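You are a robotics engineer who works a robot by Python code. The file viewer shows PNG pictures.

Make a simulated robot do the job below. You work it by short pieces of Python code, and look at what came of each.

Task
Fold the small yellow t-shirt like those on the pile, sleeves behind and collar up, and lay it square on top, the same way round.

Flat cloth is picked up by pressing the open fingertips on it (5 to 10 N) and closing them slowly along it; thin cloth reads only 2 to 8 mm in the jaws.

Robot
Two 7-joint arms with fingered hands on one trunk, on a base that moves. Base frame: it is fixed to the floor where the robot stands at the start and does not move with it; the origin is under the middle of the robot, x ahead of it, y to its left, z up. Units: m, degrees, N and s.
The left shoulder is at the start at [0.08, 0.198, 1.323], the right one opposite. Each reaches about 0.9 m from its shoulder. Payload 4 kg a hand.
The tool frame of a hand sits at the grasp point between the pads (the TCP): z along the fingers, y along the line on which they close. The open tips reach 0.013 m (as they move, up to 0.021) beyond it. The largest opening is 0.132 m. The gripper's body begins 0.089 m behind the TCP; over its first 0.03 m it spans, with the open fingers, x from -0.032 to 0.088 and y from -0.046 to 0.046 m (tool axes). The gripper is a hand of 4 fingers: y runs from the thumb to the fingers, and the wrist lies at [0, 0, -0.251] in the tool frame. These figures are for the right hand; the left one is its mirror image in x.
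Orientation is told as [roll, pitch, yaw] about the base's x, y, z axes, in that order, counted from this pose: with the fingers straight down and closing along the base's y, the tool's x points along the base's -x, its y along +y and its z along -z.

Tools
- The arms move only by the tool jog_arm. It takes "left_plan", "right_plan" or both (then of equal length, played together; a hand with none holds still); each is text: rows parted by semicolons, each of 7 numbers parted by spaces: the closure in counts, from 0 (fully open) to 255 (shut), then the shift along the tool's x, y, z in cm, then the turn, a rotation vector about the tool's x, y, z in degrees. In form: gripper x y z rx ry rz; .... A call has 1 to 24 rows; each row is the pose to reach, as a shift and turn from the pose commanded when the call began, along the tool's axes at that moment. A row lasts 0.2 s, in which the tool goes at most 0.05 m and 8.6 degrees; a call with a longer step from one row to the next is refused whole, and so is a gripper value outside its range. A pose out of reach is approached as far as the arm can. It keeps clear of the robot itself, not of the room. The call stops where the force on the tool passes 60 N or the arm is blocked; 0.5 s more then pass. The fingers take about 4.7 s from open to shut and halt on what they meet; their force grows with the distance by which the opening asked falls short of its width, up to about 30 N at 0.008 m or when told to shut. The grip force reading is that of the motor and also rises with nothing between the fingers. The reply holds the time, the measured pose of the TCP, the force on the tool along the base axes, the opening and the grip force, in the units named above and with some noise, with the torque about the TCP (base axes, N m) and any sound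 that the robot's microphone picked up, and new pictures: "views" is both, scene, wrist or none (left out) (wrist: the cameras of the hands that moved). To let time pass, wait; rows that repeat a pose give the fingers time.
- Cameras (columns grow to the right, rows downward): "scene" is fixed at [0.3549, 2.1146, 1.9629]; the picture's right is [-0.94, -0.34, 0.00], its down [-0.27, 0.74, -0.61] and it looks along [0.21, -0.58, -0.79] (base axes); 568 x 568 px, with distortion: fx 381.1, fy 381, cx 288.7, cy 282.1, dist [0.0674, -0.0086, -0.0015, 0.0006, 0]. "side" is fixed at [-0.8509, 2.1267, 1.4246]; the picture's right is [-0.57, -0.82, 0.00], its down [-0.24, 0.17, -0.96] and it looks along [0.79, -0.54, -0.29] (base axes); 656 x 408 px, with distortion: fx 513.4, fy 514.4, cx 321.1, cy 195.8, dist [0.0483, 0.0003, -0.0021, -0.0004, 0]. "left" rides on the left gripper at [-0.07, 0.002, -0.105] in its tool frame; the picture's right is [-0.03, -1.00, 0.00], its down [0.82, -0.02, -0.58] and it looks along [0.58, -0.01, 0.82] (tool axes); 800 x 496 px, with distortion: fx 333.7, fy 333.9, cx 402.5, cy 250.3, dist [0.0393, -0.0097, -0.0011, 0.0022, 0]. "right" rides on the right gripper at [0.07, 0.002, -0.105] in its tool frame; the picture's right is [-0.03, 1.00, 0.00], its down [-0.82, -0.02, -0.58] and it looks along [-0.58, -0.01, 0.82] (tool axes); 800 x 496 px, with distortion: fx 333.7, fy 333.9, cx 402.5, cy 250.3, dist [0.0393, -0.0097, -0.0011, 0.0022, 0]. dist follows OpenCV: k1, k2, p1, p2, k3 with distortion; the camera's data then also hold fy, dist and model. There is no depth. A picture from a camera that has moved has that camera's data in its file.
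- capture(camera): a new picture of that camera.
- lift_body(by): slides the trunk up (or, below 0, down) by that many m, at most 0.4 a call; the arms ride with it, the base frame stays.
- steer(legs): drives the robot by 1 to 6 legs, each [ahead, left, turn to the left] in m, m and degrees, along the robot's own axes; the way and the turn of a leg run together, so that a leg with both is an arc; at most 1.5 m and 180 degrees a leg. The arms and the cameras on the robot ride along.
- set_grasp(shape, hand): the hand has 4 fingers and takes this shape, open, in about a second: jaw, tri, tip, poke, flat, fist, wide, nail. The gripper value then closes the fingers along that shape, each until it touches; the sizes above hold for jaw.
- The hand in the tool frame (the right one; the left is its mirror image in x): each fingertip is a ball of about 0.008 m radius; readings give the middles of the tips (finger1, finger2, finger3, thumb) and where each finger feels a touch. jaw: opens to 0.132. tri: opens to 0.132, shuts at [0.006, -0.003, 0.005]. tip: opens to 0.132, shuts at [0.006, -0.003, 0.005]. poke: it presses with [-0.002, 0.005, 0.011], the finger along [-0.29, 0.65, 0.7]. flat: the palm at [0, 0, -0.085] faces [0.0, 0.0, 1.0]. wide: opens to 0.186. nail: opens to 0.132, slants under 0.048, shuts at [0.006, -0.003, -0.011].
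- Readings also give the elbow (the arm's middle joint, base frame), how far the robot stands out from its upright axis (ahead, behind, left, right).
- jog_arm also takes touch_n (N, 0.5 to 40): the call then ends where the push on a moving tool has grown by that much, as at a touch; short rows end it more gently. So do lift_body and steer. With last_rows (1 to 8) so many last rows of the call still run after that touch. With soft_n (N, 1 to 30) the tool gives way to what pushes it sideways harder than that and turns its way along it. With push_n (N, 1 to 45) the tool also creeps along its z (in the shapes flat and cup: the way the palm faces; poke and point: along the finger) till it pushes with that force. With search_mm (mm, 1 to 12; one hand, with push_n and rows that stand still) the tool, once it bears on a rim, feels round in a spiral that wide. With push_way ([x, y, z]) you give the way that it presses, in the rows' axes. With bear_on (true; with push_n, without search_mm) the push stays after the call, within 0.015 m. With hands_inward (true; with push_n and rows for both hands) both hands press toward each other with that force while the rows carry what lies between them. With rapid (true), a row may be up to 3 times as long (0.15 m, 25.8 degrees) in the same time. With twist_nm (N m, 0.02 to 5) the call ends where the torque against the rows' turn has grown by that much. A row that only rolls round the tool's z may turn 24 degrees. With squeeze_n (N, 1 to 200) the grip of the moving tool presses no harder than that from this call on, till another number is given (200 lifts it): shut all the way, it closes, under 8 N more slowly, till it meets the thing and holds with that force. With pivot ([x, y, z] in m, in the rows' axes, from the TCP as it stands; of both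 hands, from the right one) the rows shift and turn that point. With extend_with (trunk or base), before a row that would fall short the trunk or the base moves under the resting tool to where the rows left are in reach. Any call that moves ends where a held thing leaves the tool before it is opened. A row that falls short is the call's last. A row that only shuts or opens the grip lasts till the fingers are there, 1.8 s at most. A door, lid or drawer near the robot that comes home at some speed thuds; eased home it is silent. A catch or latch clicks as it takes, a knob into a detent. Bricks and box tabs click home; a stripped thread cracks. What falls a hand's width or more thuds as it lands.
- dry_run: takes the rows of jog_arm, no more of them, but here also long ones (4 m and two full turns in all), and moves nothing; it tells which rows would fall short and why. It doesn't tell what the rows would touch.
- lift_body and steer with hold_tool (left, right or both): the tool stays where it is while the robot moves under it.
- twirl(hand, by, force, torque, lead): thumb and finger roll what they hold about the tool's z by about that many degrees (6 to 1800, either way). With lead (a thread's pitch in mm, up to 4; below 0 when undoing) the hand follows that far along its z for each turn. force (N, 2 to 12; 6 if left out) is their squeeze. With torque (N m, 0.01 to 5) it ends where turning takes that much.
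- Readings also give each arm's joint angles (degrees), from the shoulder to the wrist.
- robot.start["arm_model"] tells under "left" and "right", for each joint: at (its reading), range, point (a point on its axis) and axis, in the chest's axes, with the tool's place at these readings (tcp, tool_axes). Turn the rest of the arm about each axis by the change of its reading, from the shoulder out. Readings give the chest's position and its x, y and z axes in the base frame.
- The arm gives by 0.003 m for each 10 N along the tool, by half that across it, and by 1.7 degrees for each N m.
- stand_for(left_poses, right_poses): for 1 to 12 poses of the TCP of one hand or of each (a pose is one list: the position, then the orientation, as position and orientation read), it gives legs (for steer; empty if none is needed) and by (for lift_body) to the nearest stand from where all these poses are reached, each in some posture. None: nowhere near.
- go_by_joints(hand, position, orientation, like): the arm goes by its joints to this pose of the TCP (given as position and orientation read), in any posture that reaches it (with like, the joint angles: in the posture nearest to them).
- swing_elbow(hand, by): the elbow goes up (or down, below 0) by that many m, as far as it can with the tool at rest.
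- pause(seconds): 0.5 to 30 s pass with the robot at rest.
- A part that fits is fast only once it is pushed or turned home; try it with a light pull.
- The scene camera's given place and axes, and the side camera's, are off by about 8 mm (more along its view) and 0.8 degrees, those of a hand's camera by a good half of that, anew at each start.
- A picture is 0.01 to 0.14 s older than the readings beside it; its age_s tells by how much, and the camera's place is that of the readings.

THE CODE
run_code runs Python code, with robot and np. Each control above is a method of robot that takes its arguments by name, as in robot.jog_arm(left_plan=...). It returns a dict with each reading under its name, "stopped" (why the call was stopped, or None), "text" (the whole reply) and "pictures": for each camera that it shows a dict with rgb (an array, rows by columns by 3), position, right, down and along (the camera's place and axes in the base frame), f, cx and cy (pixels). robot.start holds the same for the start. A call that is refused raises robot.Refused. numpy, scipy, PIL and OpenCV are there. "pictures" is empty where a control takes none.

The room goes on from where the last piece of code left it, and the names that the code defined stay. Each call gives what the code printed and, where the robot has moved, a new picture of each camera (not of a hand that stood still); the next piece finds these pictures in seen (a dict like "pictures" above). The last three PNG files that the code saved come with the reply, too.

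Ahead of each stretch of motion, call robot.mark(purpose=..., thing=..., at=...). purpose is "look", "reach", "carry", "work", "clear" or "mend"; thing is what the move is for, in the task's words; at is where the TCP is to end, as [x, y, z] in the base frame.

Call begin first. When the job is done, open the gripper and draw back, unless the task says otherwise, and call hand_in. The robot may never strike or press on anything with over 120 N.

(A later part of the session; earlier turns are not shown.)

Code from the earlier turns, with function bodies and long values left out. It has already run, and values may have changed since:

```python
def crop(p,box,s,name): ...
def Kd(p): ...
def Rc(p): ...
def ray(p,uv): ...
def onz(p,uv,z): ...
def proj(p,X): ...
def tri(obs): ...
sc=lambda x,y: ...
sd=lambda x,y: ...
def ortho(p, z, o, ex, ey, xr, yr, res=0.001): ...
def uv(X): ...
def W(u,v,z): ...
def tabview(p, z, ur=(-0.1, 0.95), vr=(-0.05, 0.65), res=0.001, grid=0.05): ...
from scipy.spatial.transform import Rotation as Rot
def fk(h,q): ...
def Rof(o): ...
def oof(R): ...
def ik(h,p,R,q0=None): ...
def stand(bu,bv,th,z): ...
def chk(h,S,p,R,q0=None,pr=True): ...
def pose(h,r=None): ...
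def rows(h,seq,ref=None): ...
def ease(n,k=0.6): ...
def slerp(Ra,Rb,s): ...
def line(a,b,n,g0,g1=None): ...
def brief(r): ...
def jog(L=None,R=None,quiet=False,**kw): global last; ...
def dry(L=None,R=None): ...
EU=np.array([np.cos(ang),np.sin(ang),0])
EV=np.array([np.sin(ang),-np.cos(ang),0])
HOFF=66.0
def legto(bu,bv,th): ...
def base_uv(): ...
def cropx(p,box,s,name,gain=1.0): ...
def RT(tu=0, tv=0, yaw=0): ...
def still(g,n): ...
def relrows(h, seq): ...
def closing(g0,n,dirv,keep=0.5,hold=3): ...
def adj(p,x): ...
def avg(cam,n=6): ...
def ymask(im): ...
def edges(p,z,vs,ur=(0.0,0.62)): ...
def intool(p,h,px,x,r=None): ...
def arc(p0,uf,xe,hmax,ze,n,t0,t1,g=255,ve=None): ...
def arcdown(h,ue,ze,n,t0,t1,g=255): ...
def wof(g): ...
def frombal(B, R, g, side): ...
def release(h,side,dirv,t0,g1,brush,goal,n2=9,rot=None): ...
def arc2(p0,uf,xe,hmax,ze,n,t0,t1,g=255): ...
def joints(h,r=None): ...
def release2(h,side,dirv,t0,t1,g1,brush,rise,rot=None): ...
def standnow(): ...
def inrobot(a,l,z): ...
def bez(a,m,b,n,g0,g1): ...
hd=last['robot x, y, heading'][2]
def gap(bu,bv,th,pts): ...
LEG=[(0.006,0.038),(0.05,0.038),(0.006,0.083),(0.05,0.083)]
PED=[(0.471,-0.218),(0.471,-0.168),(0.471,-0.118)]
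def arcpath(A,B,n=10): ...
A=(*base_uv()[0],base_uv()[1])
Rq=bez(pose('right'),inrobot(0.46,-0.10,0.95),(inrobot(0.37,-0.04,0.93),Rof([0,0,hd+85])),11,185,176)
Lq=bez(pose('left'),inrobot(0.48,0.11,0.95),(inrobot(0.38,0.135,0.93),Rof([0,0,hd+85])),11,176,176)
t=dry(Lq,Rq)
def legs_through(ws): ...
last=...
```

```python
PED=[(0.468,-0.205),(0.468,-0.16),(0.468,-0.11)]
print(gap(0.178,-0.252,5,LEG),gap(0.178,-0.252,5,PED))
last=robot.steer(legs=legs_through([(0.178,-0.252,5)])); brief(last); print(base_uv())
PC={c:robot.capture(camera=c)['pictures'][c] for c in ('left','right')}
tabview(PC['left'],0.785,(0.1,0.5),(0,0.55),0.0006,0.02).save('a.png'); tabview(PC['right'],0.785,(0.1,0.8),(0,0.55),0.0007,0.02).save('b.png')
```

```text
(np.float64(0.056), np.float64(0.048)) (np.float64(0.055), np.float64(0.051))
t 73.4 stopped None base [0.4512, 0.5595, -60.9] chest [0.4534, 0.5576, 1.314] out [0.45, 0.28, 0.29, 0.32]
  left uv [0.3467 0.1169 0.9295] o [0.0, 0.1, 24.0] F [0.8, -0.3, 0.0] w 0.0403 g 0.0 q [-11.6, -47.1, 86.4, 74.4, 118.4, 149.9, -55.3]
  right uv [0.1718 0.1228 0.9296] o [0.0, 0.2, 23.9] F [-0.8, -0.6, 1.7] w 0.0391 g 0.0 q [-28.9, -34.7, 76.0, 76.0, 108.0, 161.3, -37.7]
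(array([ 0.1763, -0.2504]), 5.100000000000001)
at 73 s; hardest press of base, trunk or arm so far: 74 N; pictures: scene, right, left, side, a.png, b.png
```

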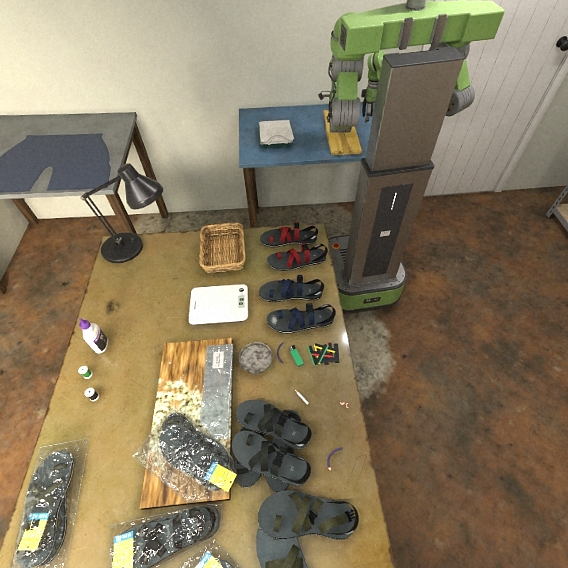

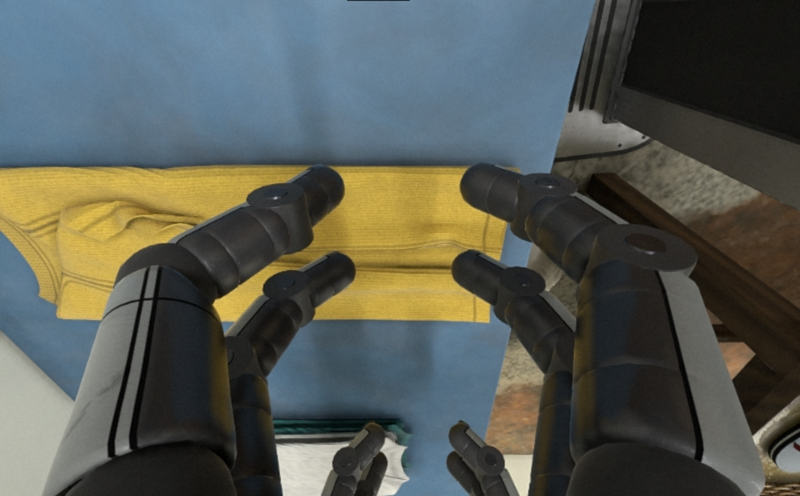

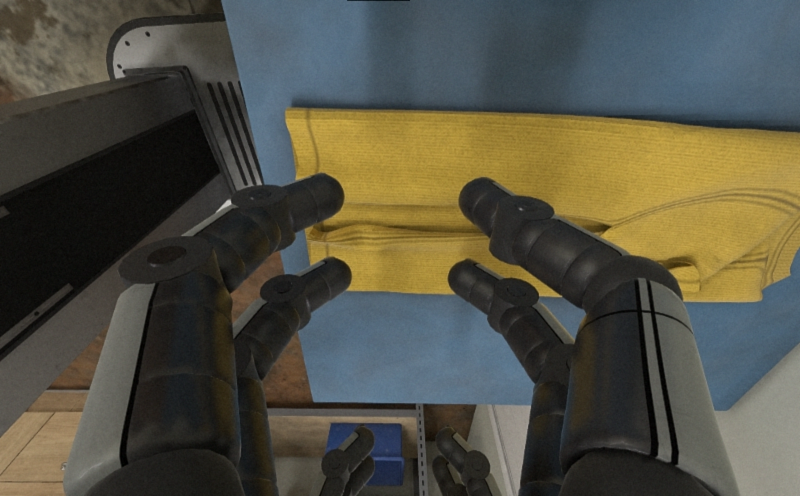

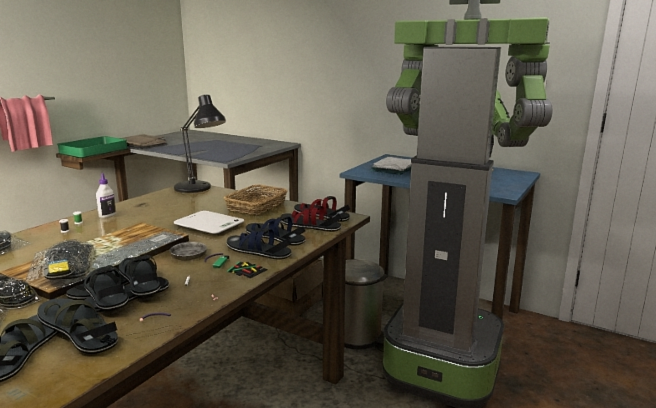

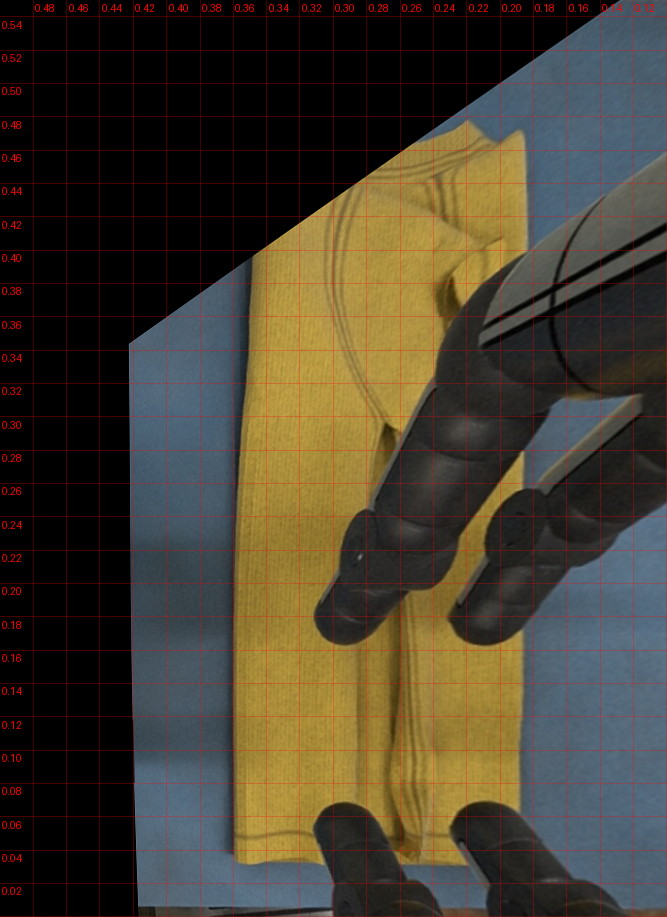

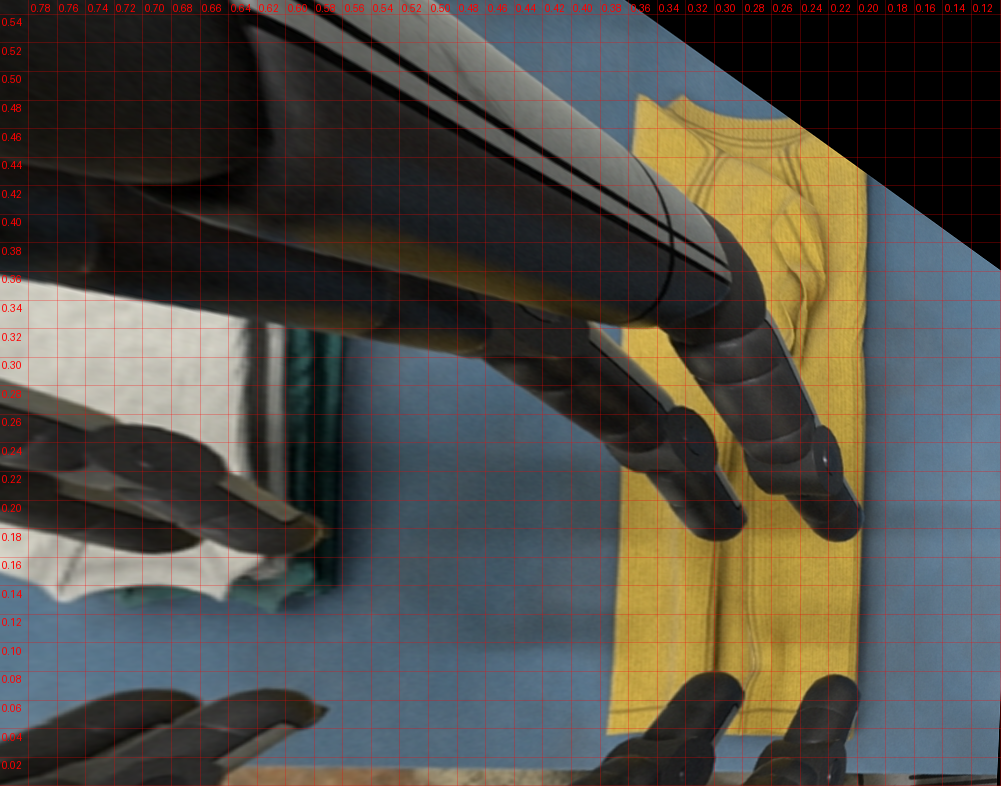

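```python
SP=6
def RB(h,tv=0,sp=SP,yaw=0): return RT(sp if h=='left' else -sp,tv,-90+yaw)
def halfarc(h,p0,ue,ve,ze,hmax,n,t0,t1,g=255):
    u0,v0,z0=uv(p0); out=[]
    for s in ease(n,0.45):
        ph=np.pi*s; k=0.75*(1-np.cos(ph))/2+0.25*s
        out.append((g,W(u0+(ue-u0)*k,v0+(ve-v0)*k,z0+(ze-z0)*s+hmax*np.sin(ph)**1.1),RB(h,t0+(t1-t0)*np.clip((s-0.3)/0.7,0,1))))
    return out
bu,bv=base_uv()[0]; th=base_uv()[1]
def stand(bu,bv,th,z):
    f=np.sin(np.radians(th))*EU+np.cos(np.radians(th))*EV; l=np.array([-f[1],f[0],0]); return W(bu,bv,z)+0.003*f,np.array([f,l,[0,0,1]]).T
def chk(h,S,p,R,q0=None,pr=True):
    c,Rb=S; q,e=ik(h,Rb.T@(p-c),Rb.T@R,q0); a,b,pts=fk(h,q)
    if pr: print(h,uv(p).round(3),'err %.2f'%e,q.round(0),'j3',(pts[2]+[0,0,c[2]]).round(2),'elb',(pts[3]+[0,0,c[2]]).round(2))
    return q
for z in (1.31,1.25):
    S=stand(bu,bv,th,z); print(z)
    for h,u0,u1 in (('left',0.332,0.325),('right',0.229,0.222)):
        q=chk(h,S,W(u0,0.0555,0.797),RB(h,-3),last[h+'_joint angles'])
        for g,p,R in halfarc(h,W(u0,0.073,0.797),u1,0.435,0.82,0.155,20,-3,-4)[1::3]: q=chk(h,S,p,R,q)
        chk(h,S,W(u1,0.49,0.83),RB(h,-16),q)
```

```text
1.31
left [0.332 0.055 0.797] err 0.00 [-11. -54.  61.  89. 148. 113. -31.] j3 [-0.05  0.22  1.21] elb [0.   0.21 1.05]
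left [0.332 0.082 0.826] err 0.00 [-10. -51.  67.  85. 145. 120. -35.] j3 [-0.05  0.22  1.2 ] elb [0.03 0.21 1.05]
left [0.331 0.118 0.889] err 0.00 [-10. -49.  80.  78. 137. 134. -43.] j3 [-0.04  0.22  1.2 ] elb [0.07 0.2  1.07]
left [0.33  0.191 0.948] err 0.00 [ -9. -32.  88.  58. 129. 144. -51.] j3 [-0.01  0.21  1.17] elb [0.15 0.19 1.1 ]
left [0.328 0.286 0.962] err 0.00 [ -8.  -2.  74.  42. 131. 141. -49.] j3 [0.07 0.2  1.14] elb [0.24 0.17 1.12]
left [0.326 0.37  0.923] err 0.00 [ -8.  23.  49.  32. 143. 124. -39.] j3 [0.14 0.19 1.16] elb [0.31 0.16 1.14]
left [0.325 0.418 0.863] err 0.00 [ -8.  43.  22.  24. 154. 103. -30.] j3 [0.19 0.18 1.19] elb [0.36 0.16 1.15]
left [0.325 0.435 0.82 ] err 0.30 [ -8.  68. -12.  19. 162.  83. -23.] j3 [0.23 0.18 1.25] elb [0.39 0.15 1.18]
left [0.325 0.49  0.83 ] err 0.82 [ -8.  64. -12.  29. 164.  75. -19.] j3 [0.23 0.18 1.24] elb [0.38 0.15 1.16]
right [0.229 0.055 0.797] err 0.00 [-43. -34.  48.  88. 142. 118.   9.] j3 [ 0.01 -0.26  1.17] elb [ 0.07 -0.21  1.02]
right [0.229 0.082 0.826] err 0.00 [-39. -32.  53.  85. 139. 124.   2.] j3 [ 0.01 -0.25  1.17] elb [ 0.08 -0.19  1.02]
right [0.228 0.118 0.889] err 0.00 [-35. -31.  66.  78. 131. 137. -11.] j3 [ 0.01 -0.25  1.17] elb [ 0.11 -0.17  1.05]
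right [0.227 0.191 0.948] err 0.00 [-28. -19.  75.  61. 125. 146. -24.] j3 [ 0.03 -0.22  1.15] elb [ 0.17 -0.15  1.09]
right [0.225 0.286 0.962] err 0.00 [-22.   4.  64.  47. 129. 141. -27.] j3 [ 0.09 -0.19  1.14] elb [ 0.25 -0.13  1.11]
right [0.223 0.37  0.923] err 0.00 [-18.  26.  42.  37. 142. 123. -19.] j3 [ 0.15 -0.18  1.16] elb [ 0.31 -0.12  1.13]
right [0.222 0.418 0.863] err 0.00 [-16.  45.  18.  27. 153. 102. -11.] j3 [ 0.19 -0.17  1.19] elb [ 0.35 -0.12  1.15]
right [0.222 0.435 0.82 ] err 0.41 [-15.  68. -12.  19. 161.  81.  -4.] j3 [ 0.23 -0.16  1.25] elb [ 0.38 -0.12  1.18]
right [0.222 0.49  0.83 ] err 0.65 [-15.  68. -12.  19. 162.  67.   2.] j3 [ 0.23 -0.16  1.25] elb [ 0.38 -0.12  1.18]
1.25
left [0.332 0.055 0.797] err 0.00 [-11. -56.  66.  96. 140. 128. -39.] j3 [-0.06  0.22  1.16] elb [0.01 0.21 1.  ]
left [0.332 0.082 0.826] err 0.00 [-10. -53.  74.  90. 135. 135. -44.] j3 [-0.05  0.22  1.15] elb [0.04 0.2  1.  ]
left [0.331 0.118 0.889] err 0.00 [-10. -52.  91.  77. 127. 147. -52.] j3 [-0.05  0.22  1.15] elb [0.08 0.2  1.04]
left [0.33  0.191 0.948] err 0.00 [ -9. -29.  95.  56. 112. 164. -67.] j3 [-0.    0.21  1.1 ] elb [0.16 0.18 1.07]
left [0.328 0.286 0.962] err 0.00 [ -8.   2.  76.  42. 116. 160. -64.] j3 [0.09 0.2  1.08] elb [0.26 0.17 1.08]
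left [0.326 0.37  0.923] err 0.00 [ -8.  26.  48.  39. 133. 139. -48.] j3 [0.15 0.19 1.1 ] elb [0.32 0.16 1.09]
left [0.325 0.418 0.863] err 0.00 [ -8.  42.  26.  32. 146. 118. -36.] j3 [0.19 0.18 1.12] elb [0.36 0.16 1.1 ]
left [0.325 0.435 0.82 ] err 0.00 [ -8.  52.  12.  26. 153. 103. -30.] j3 [0.21 0.18 1.15] elb [0.38 0.16 1.11]
left [0.325 0.49  0.83 ] err 0.00 [ -8.  55.   7.  28. 160.  88. -24.] j3 [0.22 0.18 1.15] elb [0.38 0.16 1.11]
right [0.229 0.055 0.797] err 0.00 [-43. -34.  52.  94. 132. 135.  -1.] j3 [ 0.01 -0.26  1.11] elb [ 0.08 -0.2   0.96]
right [0.229 0.082 0.826] err 0.00 [-39. -33.  59.  89. 128. 141.  -9.] j3 [ 0.01 -0.25  1.11] elb [ 0.09 -0.19  0.97]
right [0.228 0.118 0.889] err 0.00 [-35. -33.  78.  76. 119. 152. -22.] j3 [ 0.   -0.25  1.11] elb [ 0.12 -0.17  1.02]
right [0.227 0.191 0.948] err 0.00 [-28. -19.  88.  53. 115. 158. -34.] j3 [ 0.03 -0.22  1.09] elb [ 0.18 -0.14  1.06]
right [0.225 0.286 0.962] err 0.00 [-22.   7.  73.  41. 120. 153. -35.] j3 [ 0.1  -0.19  1.08] elb [ 0.26 -0.13  1.09]
right [0.223 0.37  0.923] err 0.00 [-18.  28.  48.  36. 135. 134. -26.] j3 [ 0.15 -0.17  1.1 ] elb [ 0.32 -0.12  1.09]
right [0.222 0.418 0.863] err 0.00 [-16.  42.  27.  29. 147. 114. -16.] j3 [ 0.19 -0.17  1.13] elb [ 0.35 -0.12  1.1 ]
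right [0.222 0.435 0.82 ] err 0.00 [-15.  53.  12.  24. 153. 100. -11.] j3 [ 0.21 -0.16  1.15] elb [ 0.37 -0.12  1.11]
right [0.222 0.49  0.83 ] err 0.00 [-15.  56.   7.  26. 155.  85.  -5.] j3 [ 0.21 -0.16  1.16] elb [ 0.37 -0.12  1.11]
at 73 s; hardest press of base, trunk or arm so far: 74 N; pictures: none, as the robot has not moved
```

```python
gl=gr=174
Lq=line(pose('left'),(W(0.332,0.0565,0.851),RB('left',-3)),7,176,gl)
Rq=line(pose('right'),(W(0.229,0.0565,0.851),RB('right',-3)),7,176,gr)
Lq=[(176,p,R) for g,p,R in Lq]; Rq=[(176,p,R) for g,p,R in Rq]; gl=gr=176
t=dry(Lq,Rq); print(t.split('\n')[0])
if t.startswith('every'):
    robot.mark(purpose='reach',thing='small yellow t-shirt (hem corners)',at=W(0.229,0.0565,0.797).tolist())
    r=jog(Lq,Rq,views='both'); PD=r['pictures']
    tabview(PD['left'],0.783,(0.15,0.42),(-0.02,0.2),0.0003,0.02).save('a.png'); tabview(PD['right'],0.783,(0.15,0.42),(-0.02,0.2),0.0003,0.02).save('b.png')
    crop(avg('scene',3),(300,0,480,180),5,'c.png')
```

```text
every row is in reach
t 76.0 stopped None base [0.451, 0.5597, -60.9] chest [0.452, 0.5595, 1.3107] out [0.39, 0.28, 0.29, 0.34]
  left uv [0.3316 0.0558 0.8514] o [-3.0, 6.0, 23.7] F [0.3, 0.6, -0.1] w 0.0403 g 0.0 q [-10.9, -54.4, 64.8, 95.2, 140.3, 127.5, -38.4]
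  right uv [0.228  0.0554 0.8514] o [-3.0, -5.9, 24.1] F [0.4, -0.3, 0.6] w 0.0391 g 0.1 q [-42.5, -32.9, 50.4, 94.5, 132.3, 133.8, -1.1]
at 76 s; hardest press of base, trunk or arm so far: 74 N; pictures: scene, right, left, side, a.png, b.png, c.png
```

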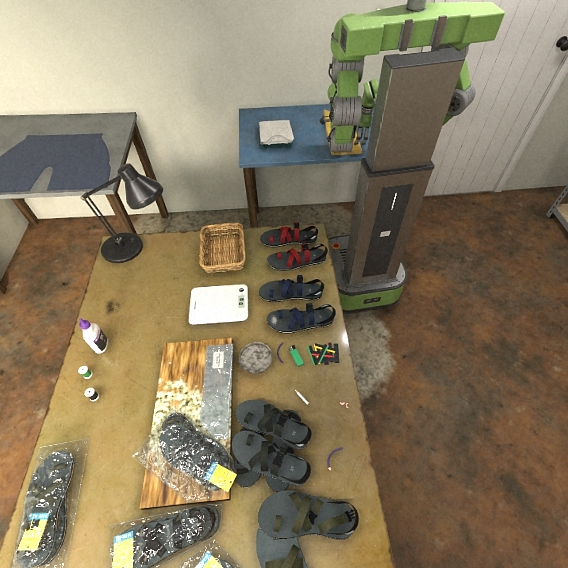

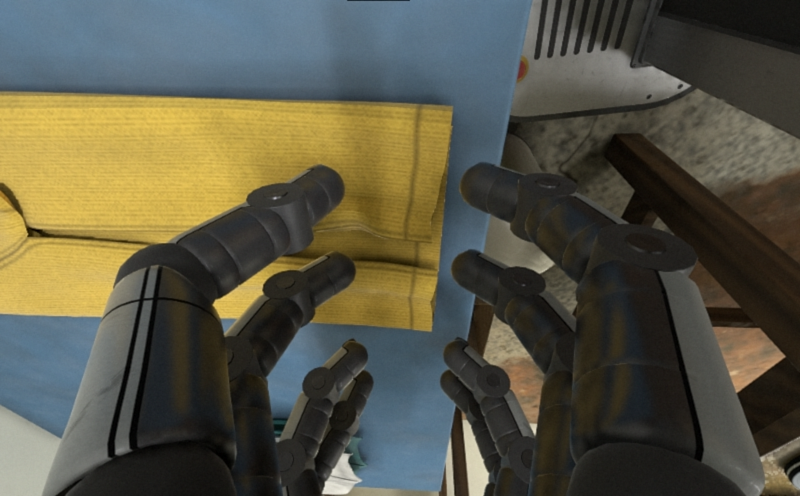

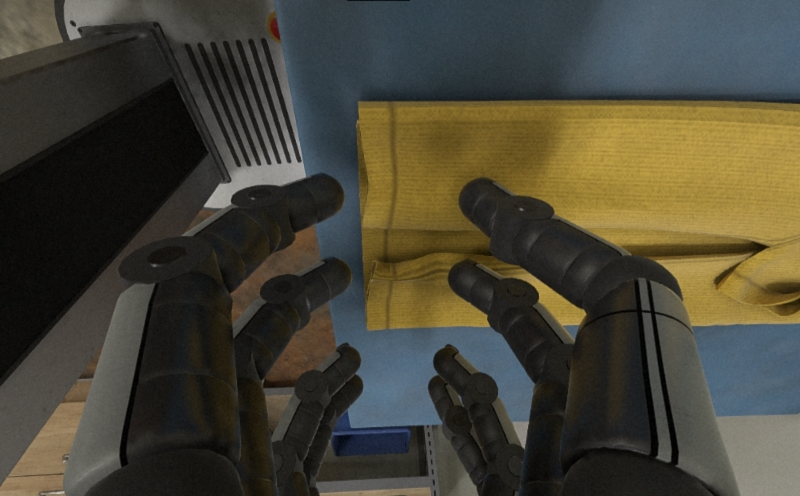

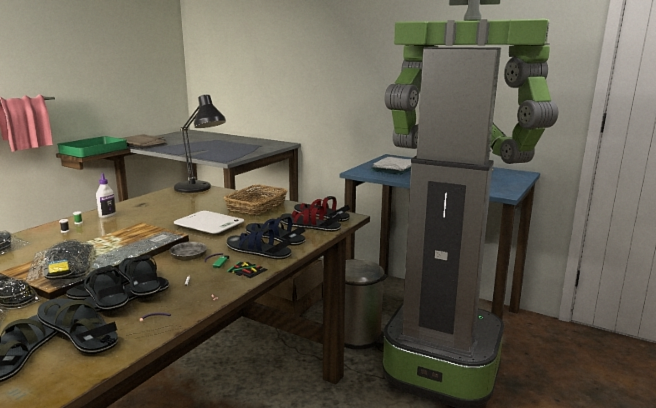

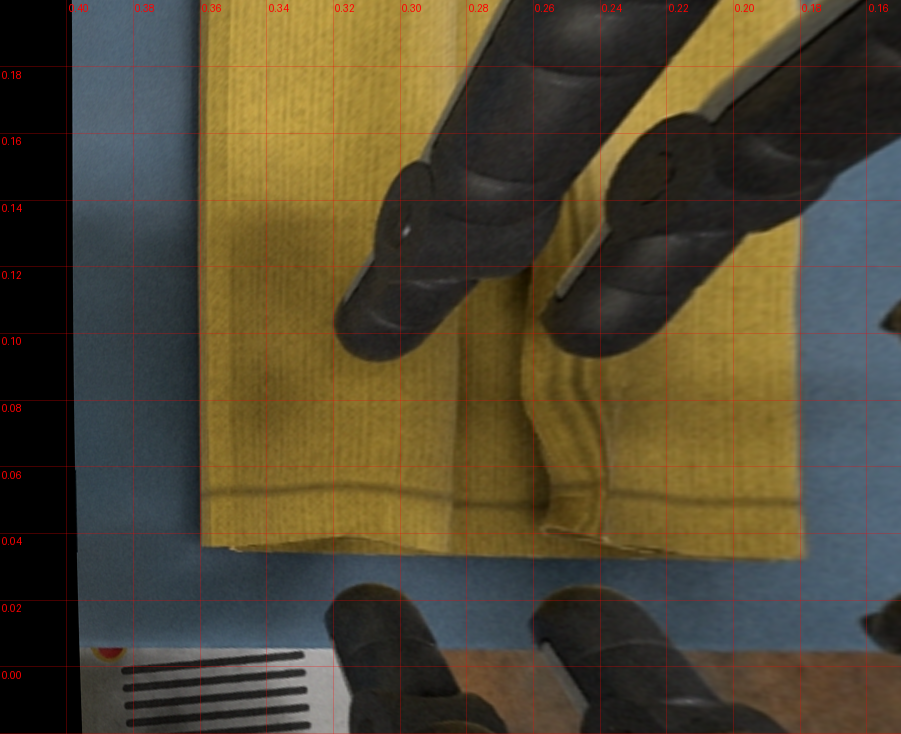

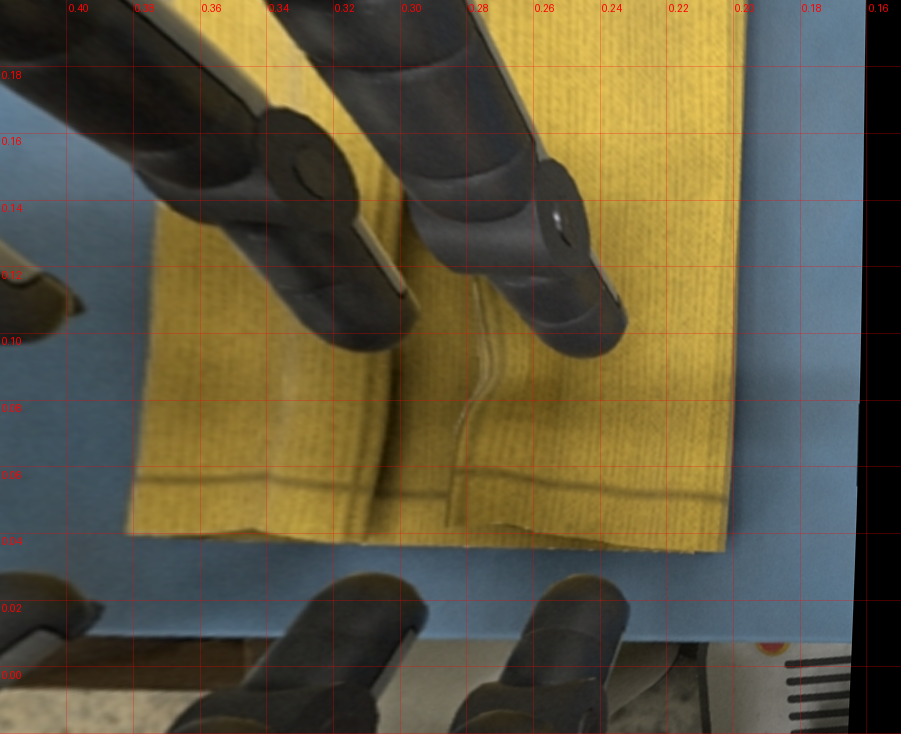

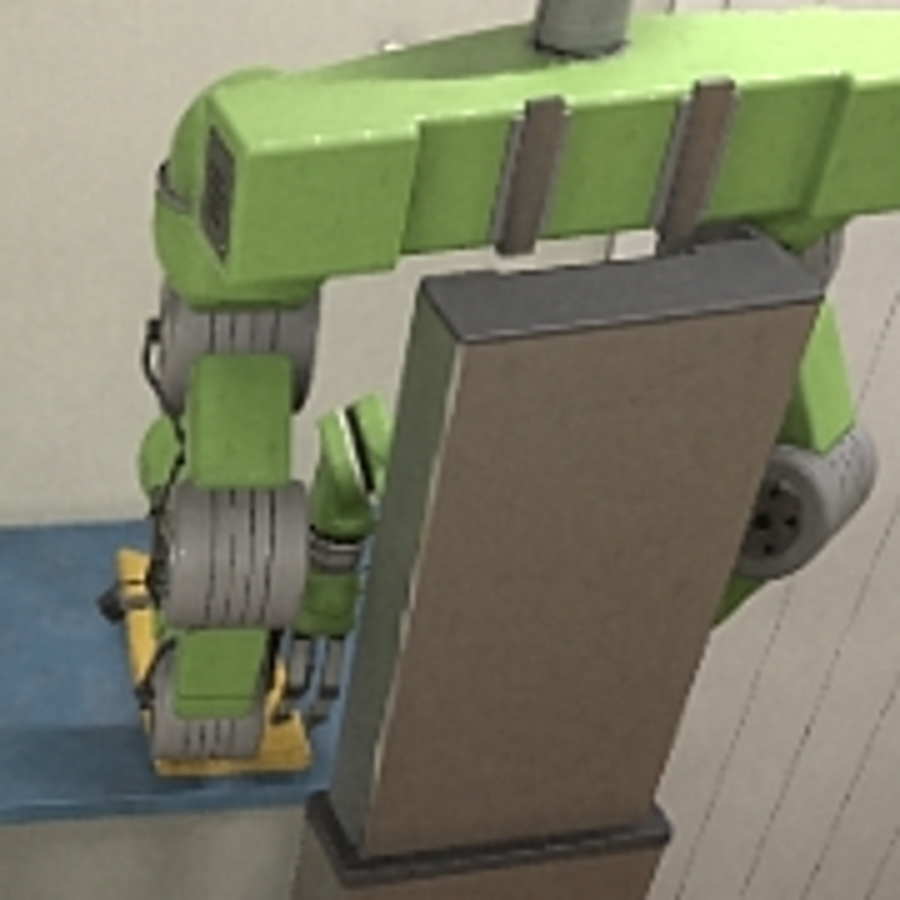

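```python
last=robot.lift_body(by=-0.045); brief(last)
test=lambda h,u0,u1:[(176,W(u0,0.056,0.793),RB(h,-3))]+halfarc(h,W(u0,0.073,0.797),u1,0.435,0.82,0.15,20,-3,-4)+[(176,W(u1,0.49,0.83),RB(h,-16))]
t=dry(test('left',0.332,0.325),test('right',0.229,0.222)); print(t.split('\n')[0:2])
if t.startswith('every'):
    last=robot.jog_arm(left_plan=still(gl,8),right_plan=still(gr,8),push_n=7,views='none'); brief(last); print(last.get('left_touch'),last.get('right_touch'))
    if min(last['right_contact_force'][2],last['left_contact_force'][2])<4.5:
        last=robot.jog_arm(left_plan=still(gl,4),right_plan=still(gr,4),push_n=7,views='none'); brief(last); print(last.get('left_touch'),last.get('right_touch'))
    if min(last['right_contact_force'][2],last['left_contact_force'][2])>4:
        last=robot.jog_arm(left_plan=relrows('left',closing(gl,10,EV)),right_plan=relrows('right',closing(gr,10,EV)),push_n=7,views='both'); brief(last)
        PE=last['pictures']; cropx(PE['left'],(280,100,540,400),3,'a.png'); cropx(PE['right'],(280,100,540,400),3,'b.png')
        S=avg('scene'); tabview(S,0.787,(0.1,0.8),(-0.05,0.6)).save('c.png')
```

```text
t 77.1 stopped None base [0.451, 0.5597, -60.9] chest [0.4519, 0.5597, 1.2676] out [0.39, 0.28, 0.29, 0.34]
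  left uv [0.3314 0.0555 0.8068] o [-3.0, 6.0, 23.7] F [-0.7, -0.1, 1.1] w 0.0403 g 0.1 q [-11.0, -52.4, 61.6, 97.1, 139.5, 128.9, -39.1]
  right uv [0.228  0.056  0.8059] o [-3.0, -5.9, 24.1] F [0.4, 1.5, 2.1] w 0.0391 g 0.0 q [-42.5, -32.8, 50.3, 94.1, 132.8, 133.1, -0.7]
['every row is in reach', 'left fingertips at the last pose, as now bent (base frame): [[0.894, -0.026, 0.816], [0.861, -0.041, 0.82], [0.884, -0.089, 0.835], [0.917, -0.075, 0.832]]']
t 79.1 stopped None base [0.451, 0.5597, -60.9] chest [0.4511, 0.5607, 1.2678] out [0.39, 0.28, 0.29, 0.34]
  left uv [0.3301 0.0558 0.7976] o [-3.0, 5.7, 23.7] F [0.6, 2.2, 6.7] w 0.0407 g 0.0 q [-11.5, -51.2, 59.9, 96.6, 140.4, 127.0, -37.7]
  right uv [0.2291 0.0557 0.7975] o [-2.9, -5.8, 24.1] F [-2.2, 2.8, 7.8] w 0.0422 g 0.1 q [-42.6, -31.9, 48.6, 93.7, 134.0, 131.2, 0.6]
[[-0.0228, 0.0277, 0.0141], None, None, None] [[0.0231, 0.0282, 0.0145], None, None, None]
t 81.9 stopped None base [0.451, 0.5597, -60.9] chest [0.4512, 0.5608, 1.2677] out [0.39, 0.28, 0.28, 0.33]
  left uv [0.3293 0.0742 0.7961] o [-3.1, 5.9, 23.7] F [-1.2, 0.6, 5.9] w 0.0126 g 30.3 q [-11.1, -47.5, 60.1, 93.0, 140.3, 127.5, -38.3]
  right uv [0.2299 0.0745 0.796 ] o [-3.1, -5.9, 24.0] F [0.7, 2.8, 6.3] w 0.0109 g 30.4 q [-40.1, -29.4, 48.3, 91.2, 134.6, 130.7, -1.4]
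at 83 s; hardest press of base, trunk or arm so far: 74 N; pictures: scene, right, left, side, a.png, b.png, c.png
```

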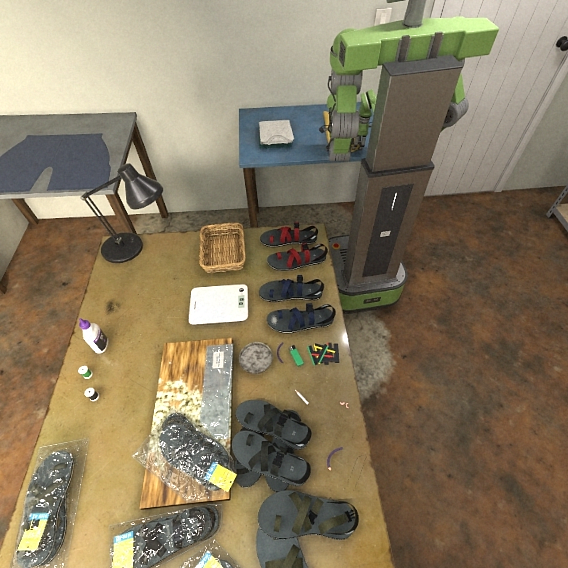

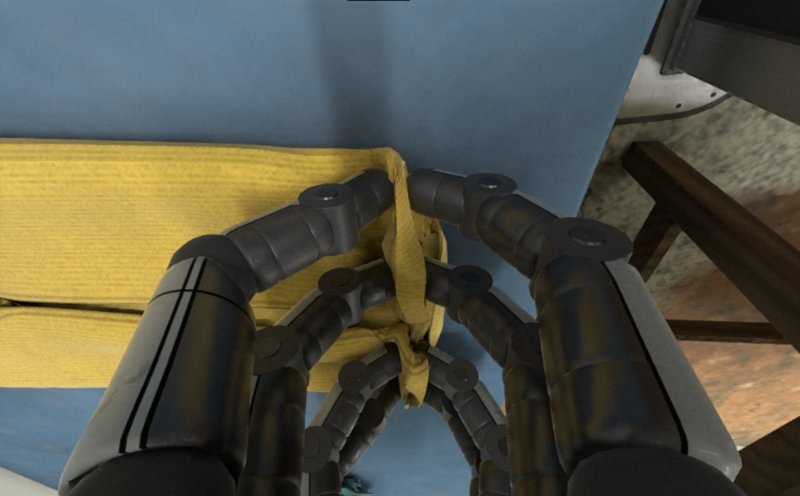

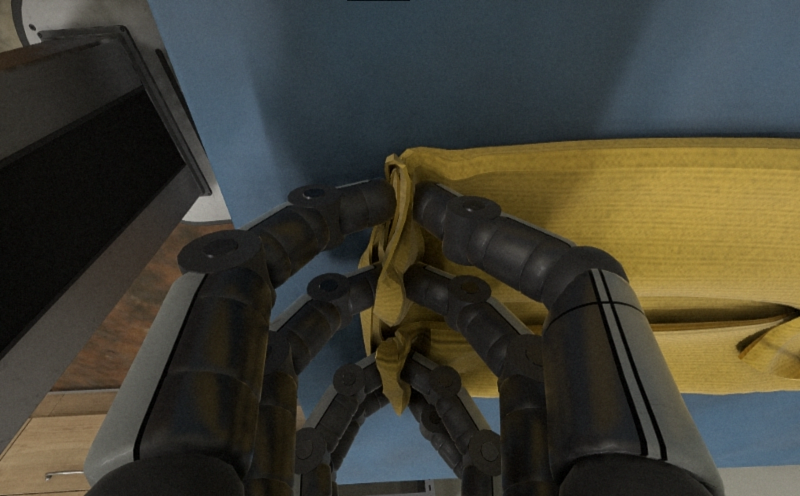

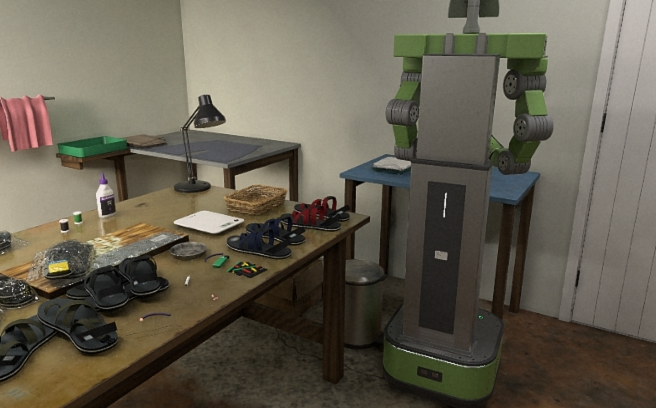

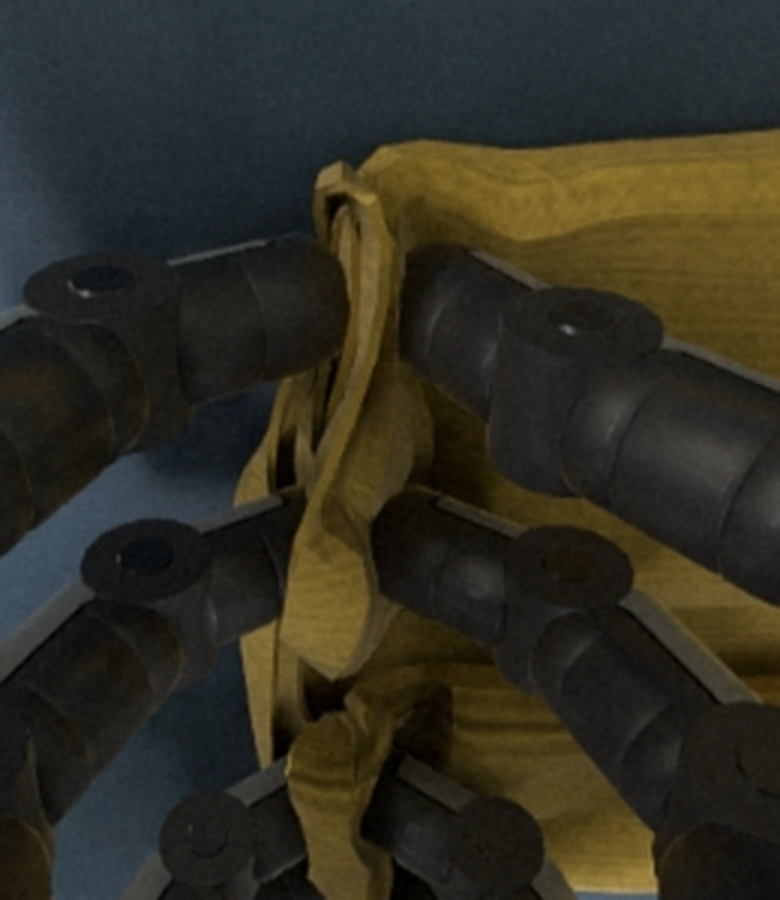

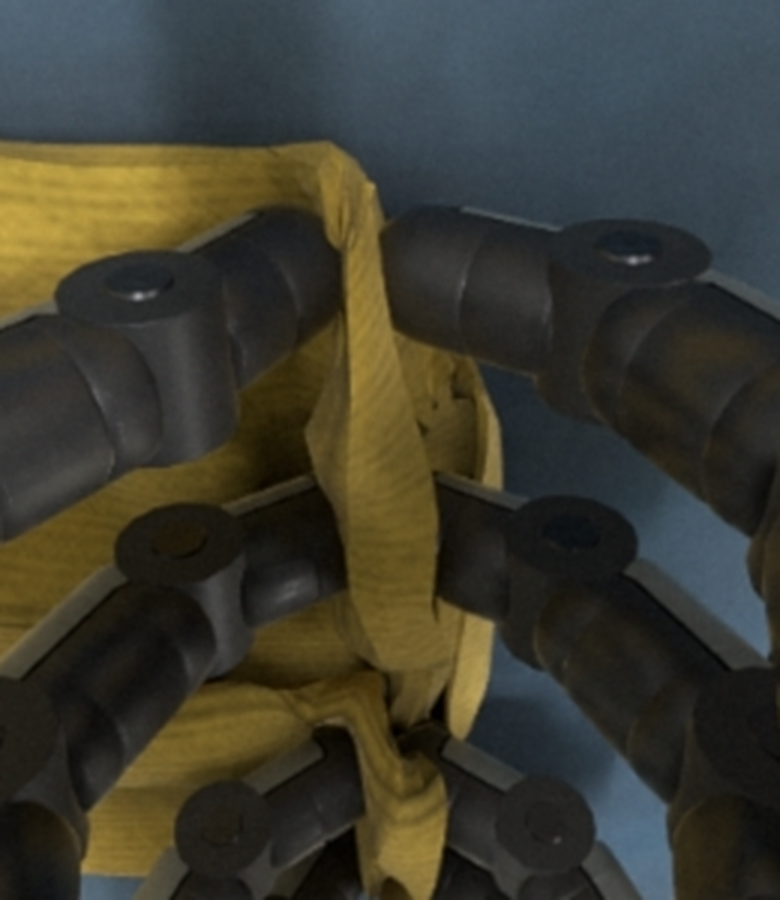

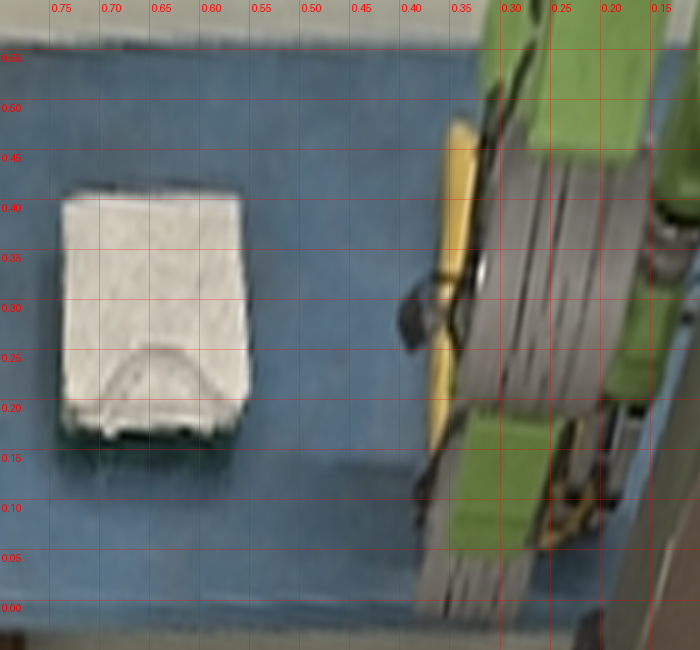

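```python
a=uv(onz(PD['left'],(768,246),0.79)); b=uv(onz(PE['left'],(797,315),0.79)); print(a,b)
a=uv(onz(PD['left'],(716,286),0.795)); b=uv(onz(PE['left'],(738,348),0.795)); print(a,b)
a=uv(onz(PD['right'],(28,234),0.79)); b=uv(onz(PE['right'],(15,304),0.79)); print(a,b)
Lq=halfarc('left',pose('left')[0],0.324,0.415,0.845,0.135,20,-3,-4); Rq=halfarc('right',pose('right')[0],0.223,0.415,0.845,0.135,20,-3,-4)
print(np.array([uv(p) for g,p,R in Rq]))
print(dry(Lq,Rq).split('\n')[0])
```

```text
[0.2719 0.2961 0.79  ] [0.2693 0.2816 0.79  ]
[0.2397 0.2795 0.795 ] [0.2471 0.2615 0.795 ]
[0.2764 0.2966 0.79  ] [0.2792 0.2734 0.79  ]
[[0.2298 0.0777 0.8076]
 [0.2297 0.0829 0.823 ]
 [0.2295 0.0908 0.8411]
 [0.2293 0.102  0.8613]
 [0.229  0.117  0.8824]
 [0.2286 0.1361 0.9033]
 [0.2282 0.1591 0.9224]
 [0.2276 0.1855 0.9382]
 [0.227  0.2144 0.9496]
 [0.2264 0.2448 0.9555]
 [0.2258 0.2751 0.9557]
 [0.2252 0.3041 0.9504]
 [0.2247 0.3305 0.9405]
 [0.2242 0.3534 0.927 ]
 [0.2239 0.3725 0.9115]
 [0.2236 0.3875 0.8953]
 [0.2233 0.3987 0.8796]
 [0.2232 0.4066 0.8655]
 [0.2231 0.4118 0.8536]
 [0.223  0.415  0.845 ]]
every row is in reach
at 84 s; hardest press of base, trunk or arm so far: 74 N; pictures: scene, side
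```

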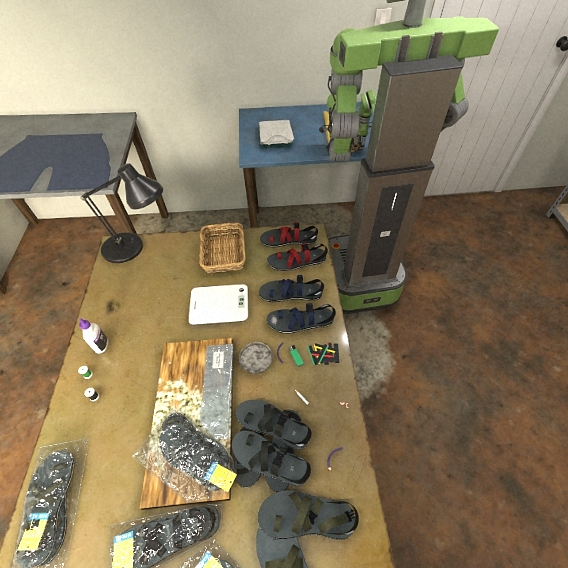

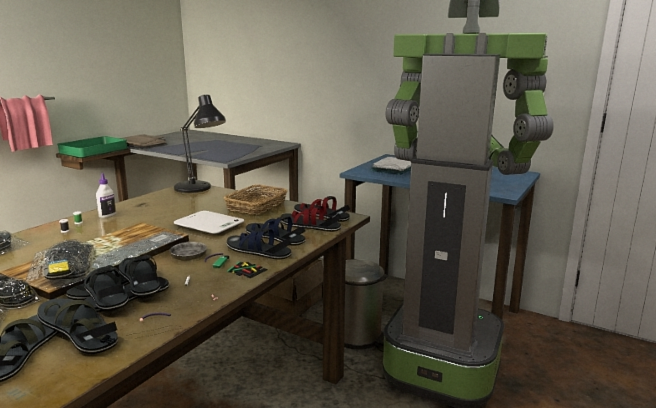

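```python
Lq=halfarc('left',pose('left')[0],0.324,0.405,0.845,0.135,20,-3,-3); Rq=halfarc('right',pose('right')[0],0.224,0.405,0.845,0.135,20,-3,-3)
t=dry(Lq,Rq); print(t.split('\n')[0])
if t.startswith('every'):
    robot.mark(purpose='work',thing='small yellow t-shirt (fold hem up to the collar)',at=W(0.224,0.423,0.82).tolist())
    r=jog(Lq,Rq,views='both'); PF=r['pictures']
    tabview(PF['left'],0.787,(0.12,0.42),(0.18,0.56),0.0005,0.02).save('a.png'); tabview(PF['right'],0.787,(0.12,0.42),(0.18,0.56),0.0005,0.02).save('b.png')
    S=avg('scene'); tabview(S,0.79,(0.1,0.8),(-0.05,0.6)).save('c.png')
```

```text
every row is in reach
t 88.8 stopped None base [0.451, 0.5597, -60.9] chest [0.4539, 0.5563, 1.2692] out [0.72, 0.28, 0.28, 0.28]
  left uv [0.3248 0.4061 0.8422] o [-3.0, 6.0, 23.8] F [-0.6, 0.8, -0.8] w 0.0126 g 29.6 q [-8.2, 38.3, 27.7, 29.2, 149.2, 112.0, -33.3]
  right uv [0.2245 0.4056 0.8424] o [-3.0, -5.9, 24.0] F [-1.5, 1.3, -1.1] w 0.0071 g 13.2 q [-16.1, 39.7, 24.7, 31.2, 148.7, 110.3, -14.1]
at 89 s; hardest press of base, trunk or arm so far: 74 N; pictures: scene, right, left, side, a.png, b.png, c.png
```

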